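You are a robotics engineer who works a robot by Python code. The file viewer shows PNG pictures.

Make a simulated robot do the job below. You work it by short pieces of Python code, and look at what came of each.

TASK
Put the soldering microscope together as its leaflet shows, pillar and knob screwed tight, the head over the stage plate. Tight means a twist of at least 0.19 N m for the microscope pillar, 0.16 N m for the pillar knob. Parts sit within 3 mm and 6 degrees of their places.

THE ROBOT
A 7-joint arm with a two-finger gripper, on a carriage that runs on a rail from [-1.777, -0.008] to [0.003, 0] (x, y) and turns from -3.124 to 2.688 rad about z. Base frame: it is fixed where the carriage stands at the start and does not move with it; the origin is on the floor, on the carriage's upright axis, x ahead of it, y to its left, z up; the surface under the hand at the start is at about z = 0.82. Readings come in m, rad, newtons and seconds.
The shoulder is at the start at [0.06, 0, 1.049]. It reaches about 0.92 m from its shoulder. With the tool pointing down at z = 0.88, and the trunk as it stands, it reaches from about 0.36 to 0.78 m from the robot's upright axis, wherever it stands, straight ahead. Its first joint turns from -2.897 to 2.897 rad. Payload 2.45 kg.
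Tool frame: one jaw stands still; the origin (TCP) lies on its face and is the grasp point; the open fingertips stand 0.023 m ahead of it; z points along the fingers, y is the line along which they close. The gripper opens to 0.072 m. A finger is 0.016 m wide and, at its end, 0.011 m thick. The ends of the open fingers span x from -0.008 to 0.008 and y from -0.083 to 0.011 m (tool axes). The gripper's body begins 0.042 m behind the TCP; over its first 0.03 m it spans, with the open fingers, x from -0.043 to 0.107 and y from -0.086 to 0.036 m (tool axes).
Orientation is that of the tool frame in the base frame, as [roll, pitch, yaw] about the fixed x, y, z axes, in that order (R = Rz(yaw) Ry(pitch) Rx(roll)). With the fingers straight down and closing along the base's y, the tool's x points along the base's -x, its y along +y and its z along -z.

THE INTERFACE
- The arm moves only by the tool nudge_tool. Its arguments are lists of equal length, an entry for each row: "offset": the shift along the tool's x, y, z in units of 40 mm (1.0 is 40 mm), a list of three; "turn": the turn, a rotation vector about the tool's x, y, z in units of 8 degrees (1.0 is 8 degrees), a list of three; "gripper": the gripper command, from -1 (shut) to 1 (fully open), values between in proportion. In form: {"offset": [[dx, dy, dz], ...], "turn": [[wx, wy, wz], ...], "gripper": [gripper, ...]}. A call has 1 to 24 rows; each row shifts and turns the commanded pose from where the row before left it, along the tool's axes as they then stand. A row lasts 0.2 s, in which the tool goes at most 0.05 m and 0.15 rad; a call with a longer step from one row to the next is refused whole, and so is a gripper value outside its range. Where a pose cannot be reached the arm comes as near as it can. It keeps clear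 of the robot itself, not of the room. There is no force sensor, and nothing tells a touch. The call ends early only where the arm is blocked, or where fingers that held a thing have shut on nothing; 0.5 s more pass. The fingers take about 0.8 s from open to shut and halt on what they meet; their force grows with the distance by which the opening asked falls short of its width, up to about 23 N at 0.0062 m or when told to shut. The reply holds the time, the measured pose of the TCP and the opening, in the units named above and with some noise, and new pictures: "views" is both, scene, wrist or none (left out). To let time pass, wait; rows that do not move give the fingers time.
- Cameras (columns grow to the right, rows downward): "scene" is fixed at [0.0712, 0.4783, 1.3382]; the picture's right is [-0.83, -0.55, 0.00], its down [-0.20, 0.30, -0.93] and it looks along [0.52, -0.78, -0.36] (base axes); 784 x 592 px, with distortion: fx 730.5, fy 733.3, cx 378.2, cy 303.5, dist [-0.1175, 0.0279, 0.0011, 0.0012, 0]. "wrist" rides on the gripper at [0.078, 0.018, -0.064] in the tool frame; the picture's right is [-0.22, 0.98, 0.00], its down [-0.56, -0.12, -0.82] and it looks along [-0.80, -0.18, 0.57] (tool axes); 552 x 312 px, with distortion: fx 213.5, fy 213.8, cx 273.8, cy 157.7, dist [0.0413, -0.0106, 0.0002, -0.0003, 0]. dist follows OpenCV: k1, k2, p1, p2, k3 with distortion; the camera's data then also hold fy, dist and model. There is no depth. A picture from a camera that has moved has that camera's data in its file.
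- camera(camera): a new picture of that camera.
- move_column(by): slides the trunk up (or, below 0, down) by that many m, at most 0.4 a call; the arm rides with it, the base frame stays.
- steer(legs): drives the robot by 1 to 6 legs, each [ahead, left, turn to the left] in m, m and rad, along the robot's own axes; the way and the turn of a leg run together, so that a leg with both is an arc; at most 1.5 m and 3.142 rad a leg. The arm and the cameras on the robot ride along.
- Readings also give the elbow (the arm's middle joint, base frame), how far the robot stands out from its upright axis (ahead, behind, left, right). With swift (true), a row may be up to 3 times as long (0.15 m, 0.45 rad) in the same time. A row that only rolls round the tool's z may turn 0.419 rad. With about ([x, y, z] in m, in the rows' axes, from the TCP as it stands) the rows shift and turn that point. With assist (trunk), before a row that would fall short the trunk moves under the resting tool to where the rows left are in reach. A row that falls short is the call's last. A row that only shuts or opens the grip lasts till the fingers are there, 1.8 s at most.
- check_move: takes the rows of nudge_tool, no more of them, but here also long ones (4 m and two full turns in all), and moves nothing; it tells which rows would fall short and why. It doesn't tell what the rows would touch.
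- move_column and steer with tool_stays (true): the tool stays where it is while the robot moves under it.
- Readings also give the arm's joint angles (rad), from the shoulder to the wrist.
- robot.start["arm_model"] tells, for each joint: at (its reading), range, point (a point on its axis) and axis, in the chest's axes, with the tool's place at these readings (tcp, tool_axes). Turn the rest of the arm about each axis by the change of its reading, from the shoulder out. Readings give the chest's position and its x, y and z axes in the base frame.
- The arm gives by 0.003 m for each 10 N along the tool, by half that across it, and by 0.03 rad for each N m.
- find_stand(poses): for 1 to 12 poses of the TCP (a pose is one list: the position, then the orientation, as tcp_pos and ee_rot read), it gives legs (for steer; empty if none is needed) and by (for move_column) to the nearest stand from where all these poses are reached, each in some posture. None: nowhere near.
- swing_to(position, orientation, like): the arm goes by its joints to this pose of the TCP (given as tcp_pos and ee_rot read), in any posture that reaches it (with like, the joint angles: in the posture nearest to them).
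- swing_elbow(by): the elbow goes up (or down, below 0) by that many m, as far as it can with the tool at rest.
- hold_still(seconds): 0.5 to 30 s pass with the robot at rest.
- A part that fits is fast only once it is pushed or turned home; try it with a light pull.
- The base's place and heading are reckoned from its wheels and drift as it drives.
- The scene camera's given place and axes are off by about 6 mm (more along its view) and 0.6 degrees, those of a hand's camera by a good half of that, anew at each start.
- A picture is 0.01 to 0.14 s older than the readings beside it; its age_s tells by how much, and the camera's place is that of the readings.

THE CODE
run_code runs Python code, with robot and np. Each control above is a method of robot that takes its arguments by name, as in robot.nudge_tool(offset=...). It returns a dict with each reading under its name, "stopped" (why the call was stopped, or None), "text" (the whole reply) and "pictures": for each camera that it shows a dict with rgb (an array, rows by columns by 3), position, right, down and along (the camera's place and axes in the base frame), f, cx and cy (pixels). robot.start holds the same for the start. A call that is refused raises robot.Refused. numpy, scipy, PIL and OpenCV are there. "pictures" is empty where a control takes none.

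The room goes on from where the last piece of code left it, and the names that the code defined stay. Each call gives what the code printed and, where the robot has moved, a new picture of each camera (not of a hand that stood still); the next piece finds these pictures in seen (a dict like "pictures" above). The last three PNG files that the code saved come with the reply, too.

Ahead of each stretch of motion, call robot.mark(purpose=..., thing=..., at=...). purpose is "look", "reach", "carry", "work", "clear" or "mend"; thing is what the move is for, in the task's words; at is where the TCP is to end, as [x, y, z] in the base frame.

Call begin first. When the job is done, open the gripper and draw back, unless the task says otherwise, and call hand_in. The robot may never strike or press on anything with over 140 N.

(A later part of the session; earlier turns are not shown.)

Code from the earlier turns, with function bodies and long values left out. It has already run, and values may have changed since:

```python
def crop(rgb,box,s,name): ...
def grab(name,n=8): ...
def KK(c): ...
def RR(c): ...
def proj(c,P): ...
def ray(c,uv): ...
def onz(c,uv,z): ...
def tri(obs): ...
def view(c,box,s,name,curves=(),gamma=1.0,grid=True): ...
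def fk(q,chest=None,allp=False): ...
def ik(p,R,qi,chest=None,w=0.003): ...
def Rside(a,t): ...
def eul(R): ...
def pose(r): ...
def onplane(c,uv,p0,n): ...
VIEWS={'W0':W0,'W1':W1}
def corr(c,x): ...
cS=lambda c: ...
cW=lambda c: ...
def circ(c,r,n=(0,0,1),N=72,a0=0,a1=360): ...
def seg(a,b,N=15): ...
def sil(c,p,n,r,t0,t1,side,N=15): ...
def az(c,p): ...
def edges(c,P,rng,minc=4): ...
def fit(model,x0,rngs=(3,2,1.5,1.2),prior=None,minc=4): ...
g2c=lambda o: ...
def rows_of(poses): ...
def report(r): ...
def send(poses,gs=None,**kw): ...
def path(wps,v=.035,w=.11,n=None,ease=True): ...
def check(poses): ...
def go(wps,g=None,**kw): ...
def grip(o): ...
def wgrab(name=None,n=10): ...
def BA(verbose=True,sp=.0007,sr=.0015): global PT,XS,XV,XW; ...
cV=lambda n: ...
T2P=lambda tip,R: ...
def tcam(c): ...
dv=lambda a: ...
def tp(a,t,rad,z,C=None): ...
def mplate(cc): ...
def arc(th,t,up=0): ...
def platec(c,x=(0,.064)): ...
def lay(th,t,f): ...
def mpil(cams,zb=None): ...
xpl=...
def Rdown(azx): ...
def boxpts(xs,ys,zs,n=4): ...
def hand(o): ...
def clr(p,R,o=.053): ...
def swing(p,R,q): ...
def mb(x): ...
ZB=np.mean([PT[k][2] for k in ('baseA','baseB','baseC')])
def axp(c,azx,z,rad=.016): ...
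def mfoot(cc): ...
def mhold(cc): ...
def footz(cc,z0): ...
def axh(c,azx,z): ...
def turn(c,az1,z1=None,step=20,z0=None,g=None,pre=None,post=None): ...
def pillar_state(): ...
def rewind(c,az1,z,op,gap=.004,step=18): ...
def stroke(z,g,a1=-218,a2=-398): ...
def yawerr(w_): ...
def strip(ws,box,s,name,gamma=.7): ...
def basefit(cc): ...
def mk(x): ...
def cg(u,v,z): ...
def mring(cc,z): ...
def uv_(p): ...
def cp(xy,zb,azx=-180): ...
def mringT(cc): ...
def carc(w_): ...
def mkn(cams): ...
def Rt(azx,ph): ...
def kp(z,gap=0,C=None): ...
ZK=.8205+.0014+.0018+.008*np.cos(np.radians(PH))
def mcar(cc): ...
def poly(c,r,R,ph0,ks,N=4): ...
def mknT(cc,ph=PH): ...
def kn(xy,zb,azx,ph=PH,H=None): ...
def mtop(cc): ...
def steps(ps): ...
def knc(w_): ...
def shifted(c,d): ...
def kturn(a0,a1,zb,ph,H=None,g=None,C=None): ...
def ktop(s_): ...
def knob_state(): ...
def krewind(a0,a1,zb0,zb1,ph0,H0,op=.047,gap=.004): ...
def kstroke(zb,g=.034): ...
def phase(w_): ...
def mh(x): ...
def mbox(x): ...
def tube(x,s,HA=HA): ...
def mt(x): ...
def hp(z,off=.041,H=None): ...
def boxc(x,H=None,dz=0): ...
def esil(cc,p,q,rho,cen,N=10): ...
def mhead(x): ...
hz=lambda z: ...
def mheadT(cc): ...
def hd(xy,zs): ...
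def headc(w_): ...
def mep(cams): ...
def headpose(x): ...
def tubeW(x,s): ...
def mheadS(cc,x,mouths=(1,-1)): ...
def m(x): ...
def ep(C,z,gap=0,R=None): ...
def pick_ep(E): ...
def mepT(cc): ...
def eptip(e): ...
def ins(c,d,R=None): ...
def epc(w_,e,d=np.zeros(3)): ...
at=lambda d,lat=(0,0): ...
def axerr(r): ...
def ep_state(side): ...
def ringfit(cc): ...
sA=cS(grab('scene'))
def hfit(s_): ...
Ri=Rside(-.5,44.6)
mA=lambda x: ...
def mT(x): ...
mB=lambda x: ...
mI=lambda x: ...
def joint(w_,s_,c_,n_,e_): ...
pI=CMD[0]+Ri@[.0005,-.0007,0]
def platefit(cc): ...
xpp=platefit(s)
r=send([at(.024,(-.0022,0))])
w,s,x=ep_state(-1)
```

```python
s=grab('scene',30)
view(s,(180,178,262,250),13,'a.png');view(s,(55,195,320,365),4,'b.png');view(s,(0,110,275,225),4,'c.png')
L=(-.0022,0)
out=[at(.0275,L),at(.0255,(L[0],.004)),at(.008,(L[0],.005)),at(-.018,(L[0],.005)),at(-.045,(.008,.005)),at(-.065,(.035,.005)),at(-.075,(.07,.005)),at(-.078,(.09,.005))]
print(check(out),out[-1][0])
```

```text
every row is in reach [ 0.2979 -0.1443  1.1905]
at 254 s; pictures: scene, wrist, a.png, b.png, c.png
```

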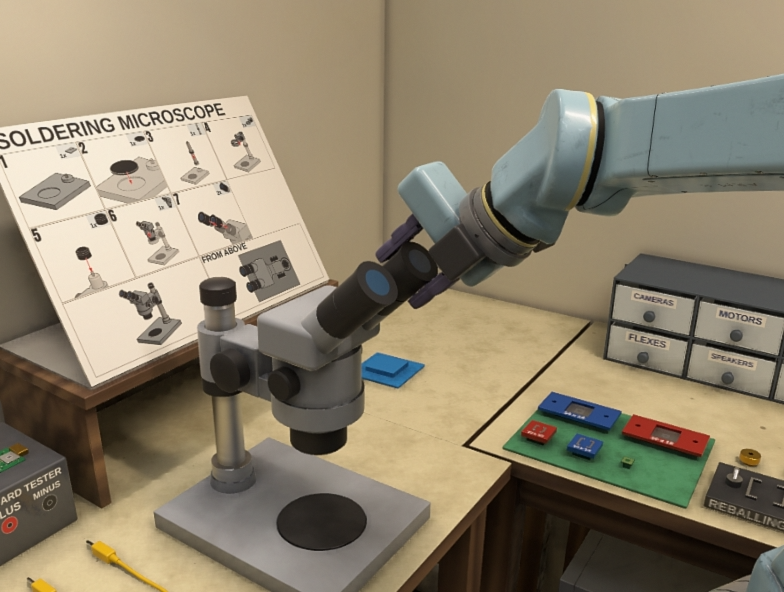

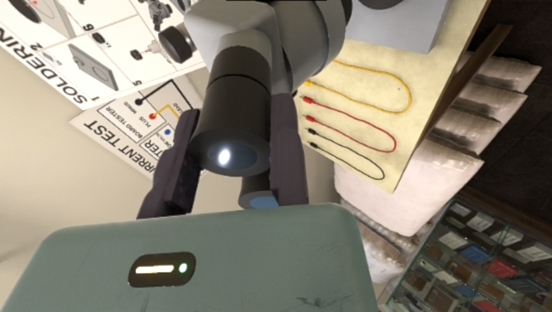

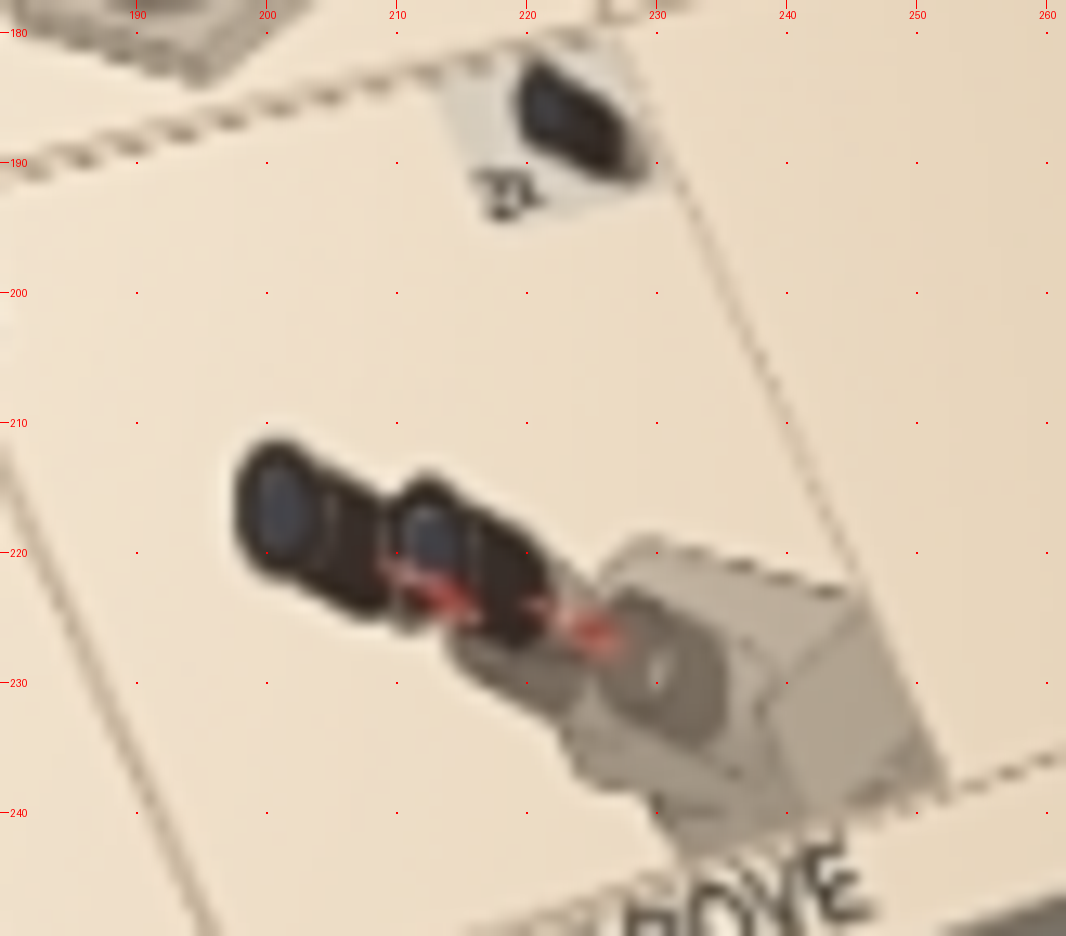

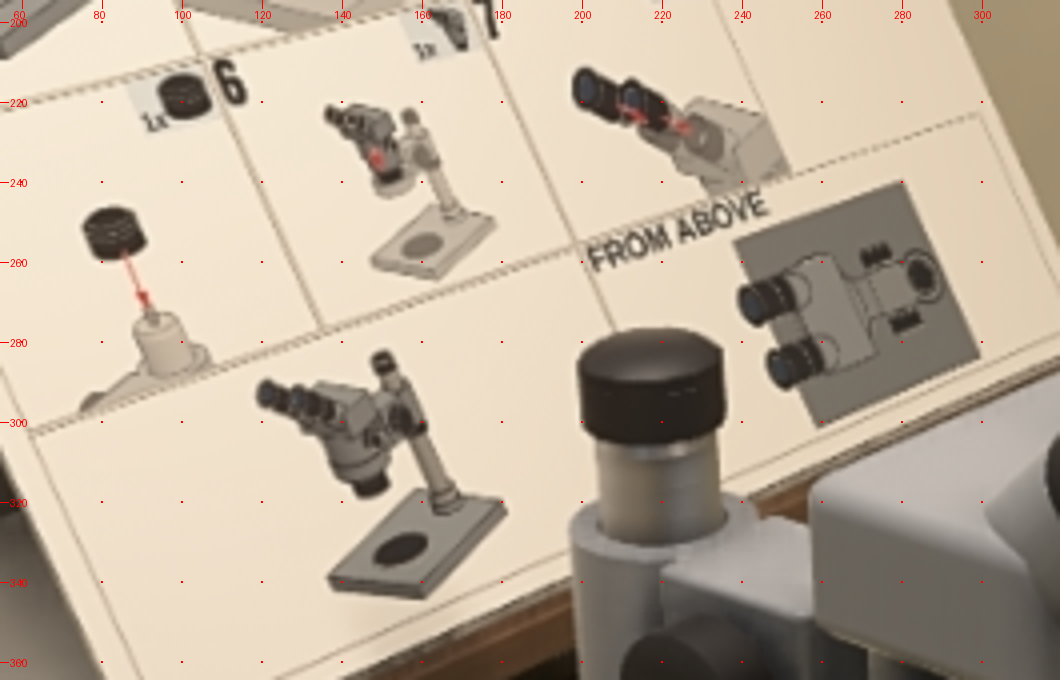

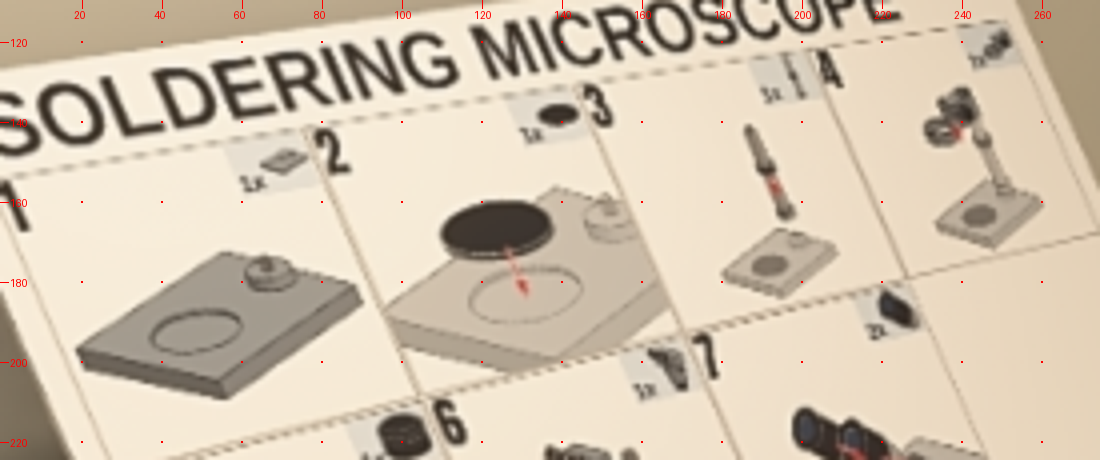

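```python
robot.mark(purpose='work',thing='eyepiece',at=out[0][0].tolist())
r=send([at(.0275,L)])
robot.mark(purpose='clear',thing='eyepiece',at=out[-1][0].tolist())
r=send(out,[.052,.052,.052,.056,.066,.072,.072,.072])
s=cS(grab('scene',20));xF=hfit(s);print(ringfit(s),platefit(s),basefit(s))
cv=[]
for side in (1,-1):
    c_,n_=tubeW(xF,side)
    m=lambda x:[(s,circ(c_+(.036+x[0])*n_+x[1]*np.array([.7,0,.71]),.012,n_,N=40))]
    g=fit(m,[0,0],rngs=(4,2,1.2));print(side,'gap,lat mm',g*1e3);cv+=[P for _,P in m(g)]
view(s,(250,220,460,460),5,'a.png',cv,gamma=.6);view(s,(140,260,450,592),3,'b.png',gamma=.7)
```

```text
stop None | p [ 0.3772 -0.0524  1.1203] err mm [-0.1  0.4  0.4] rot err [ 0.002   0.0048 -0.0025] open 0.0395 
 q [0.581, -0.429, 0.19, 2.22, 0.368, 0.768, -2.466] chest 0.9001 t 254.4
stop None | p [ 0.2986 -0.1434  1.189 ] err mm [ 0.7  0.9 -1.5] rot err [ 0.006  -0.0013 -0.0015] open 0.0719 
 q [0.497, -0.478, -0.213, 2.032, 0.15, 1.164, -2.733] chest 0.8995 t 256.6
fit [ 0.4782 -0.0231  1.0886  0.0022 -0.0077 -0.0112] | rms [(10, 0.45), (10, 0.14), (10, 0.19), (10, 0.1), (10, 0.17), (25, 0.26), (8, 0.54), (8, 0.4)]
fit [-0.0226  1.0006  0.046 ] | rms [(59, 0.43), (15, 0.23), (15, 0.14)]
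fit [ 0.4789 -0.0223  0.8411  0.0484] | rms [(90, 0.19)]
fit [-0.0002  0.0008 -0.0045] | rms [(25, 0.09), (25, 0.2), (25, 0.31)]
[-0.0226  1.0006  0.046 ] [ 0.4789 -0.0223  0.8411  0.0484] [-0.0002  0.0008 -0.0045]
fit [ 0.0011 -0.0007] | rms [(40, 0.14)]
1 gap,lat mm [ 1.0723 -0.7288]
fit [ 0.0011 -0.0005] | rms [(40, 0.1)]
-1 gap,lat mm [ 1.0734 -0.5408]
at 257 s; pictures: scene, wrist, a.png, b.png
```

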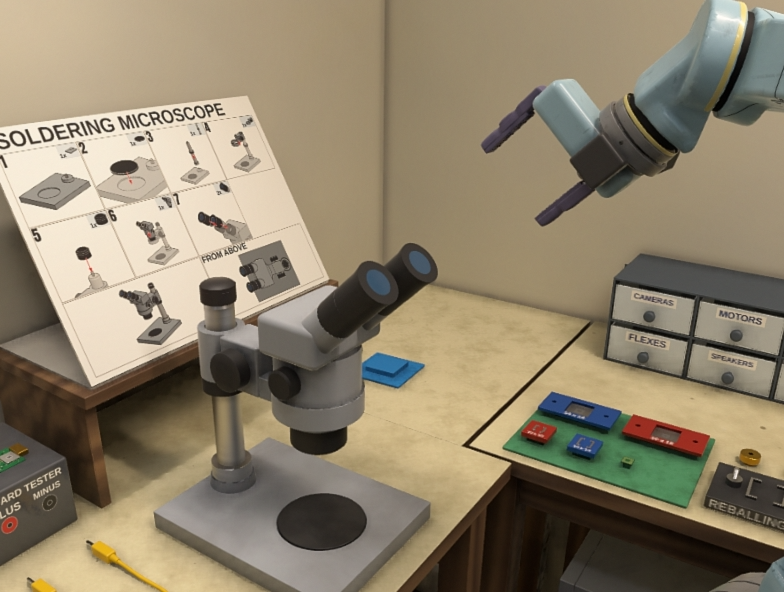

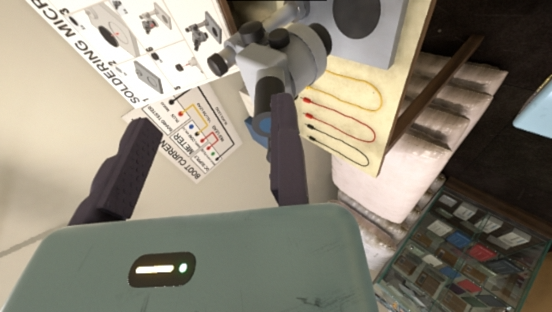

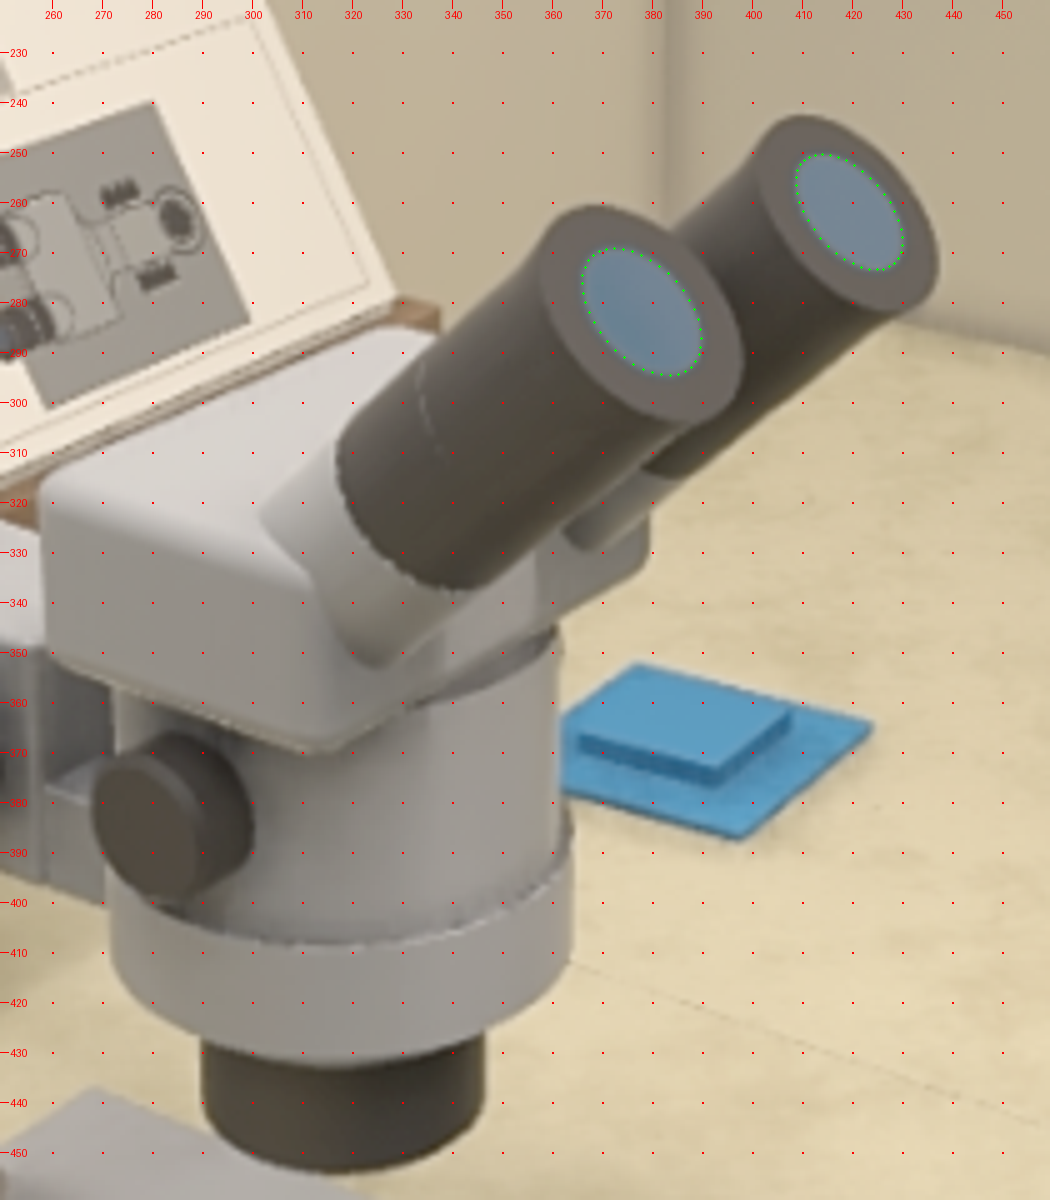

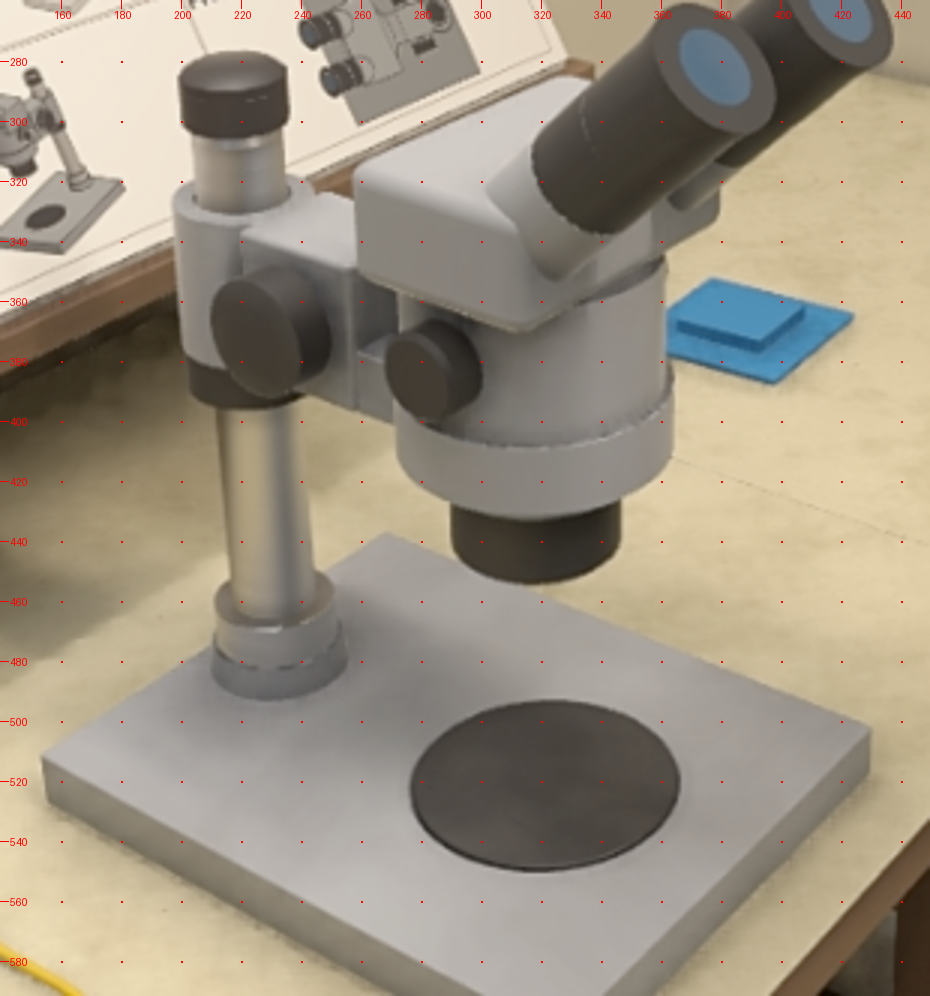

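```python
from PIL import Image
a=np.asarray(robot.start['pictures']['scene']['rgb']).astype(float);b=np.asarray(s['rgb']).astype(float)
Image.fromarray(np.clip(np.vstack([a,b]),0,255).astype('uint8')).save('a.png')
d=np.abs(a/a.mean((0,1))-b/b.mean((0,1))).max(2)
Image.fromarray(np.clip(d*400,0,255).astype('uint8')).save('b.png')
```

```text
at 257 s; pictures: a.png, b.png
```

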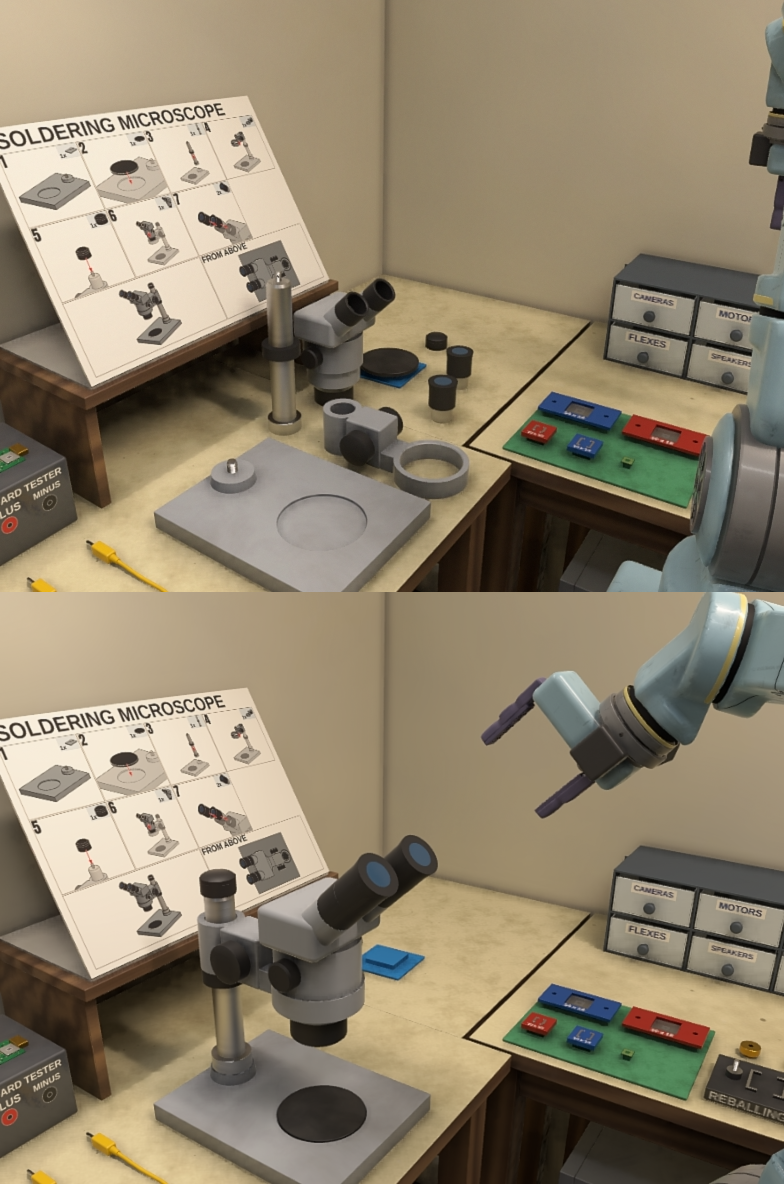

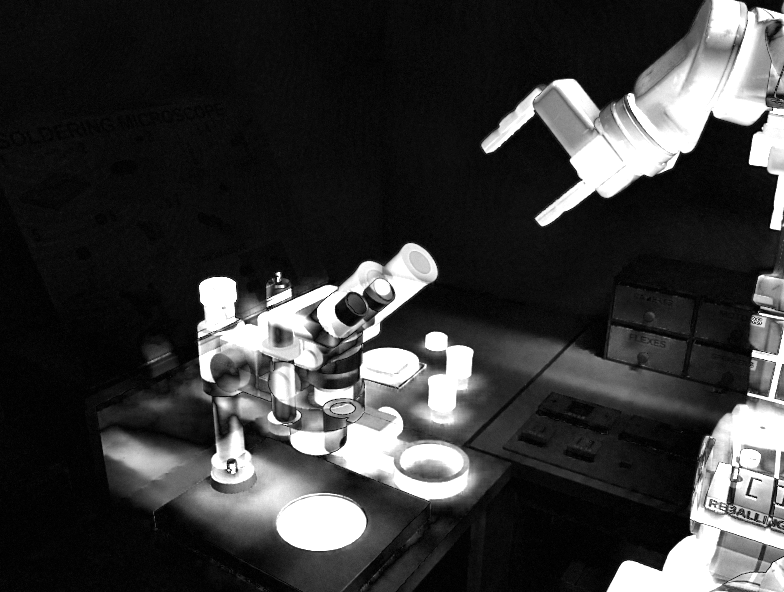

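Request:
hand_in()

```text
Handed in.
```

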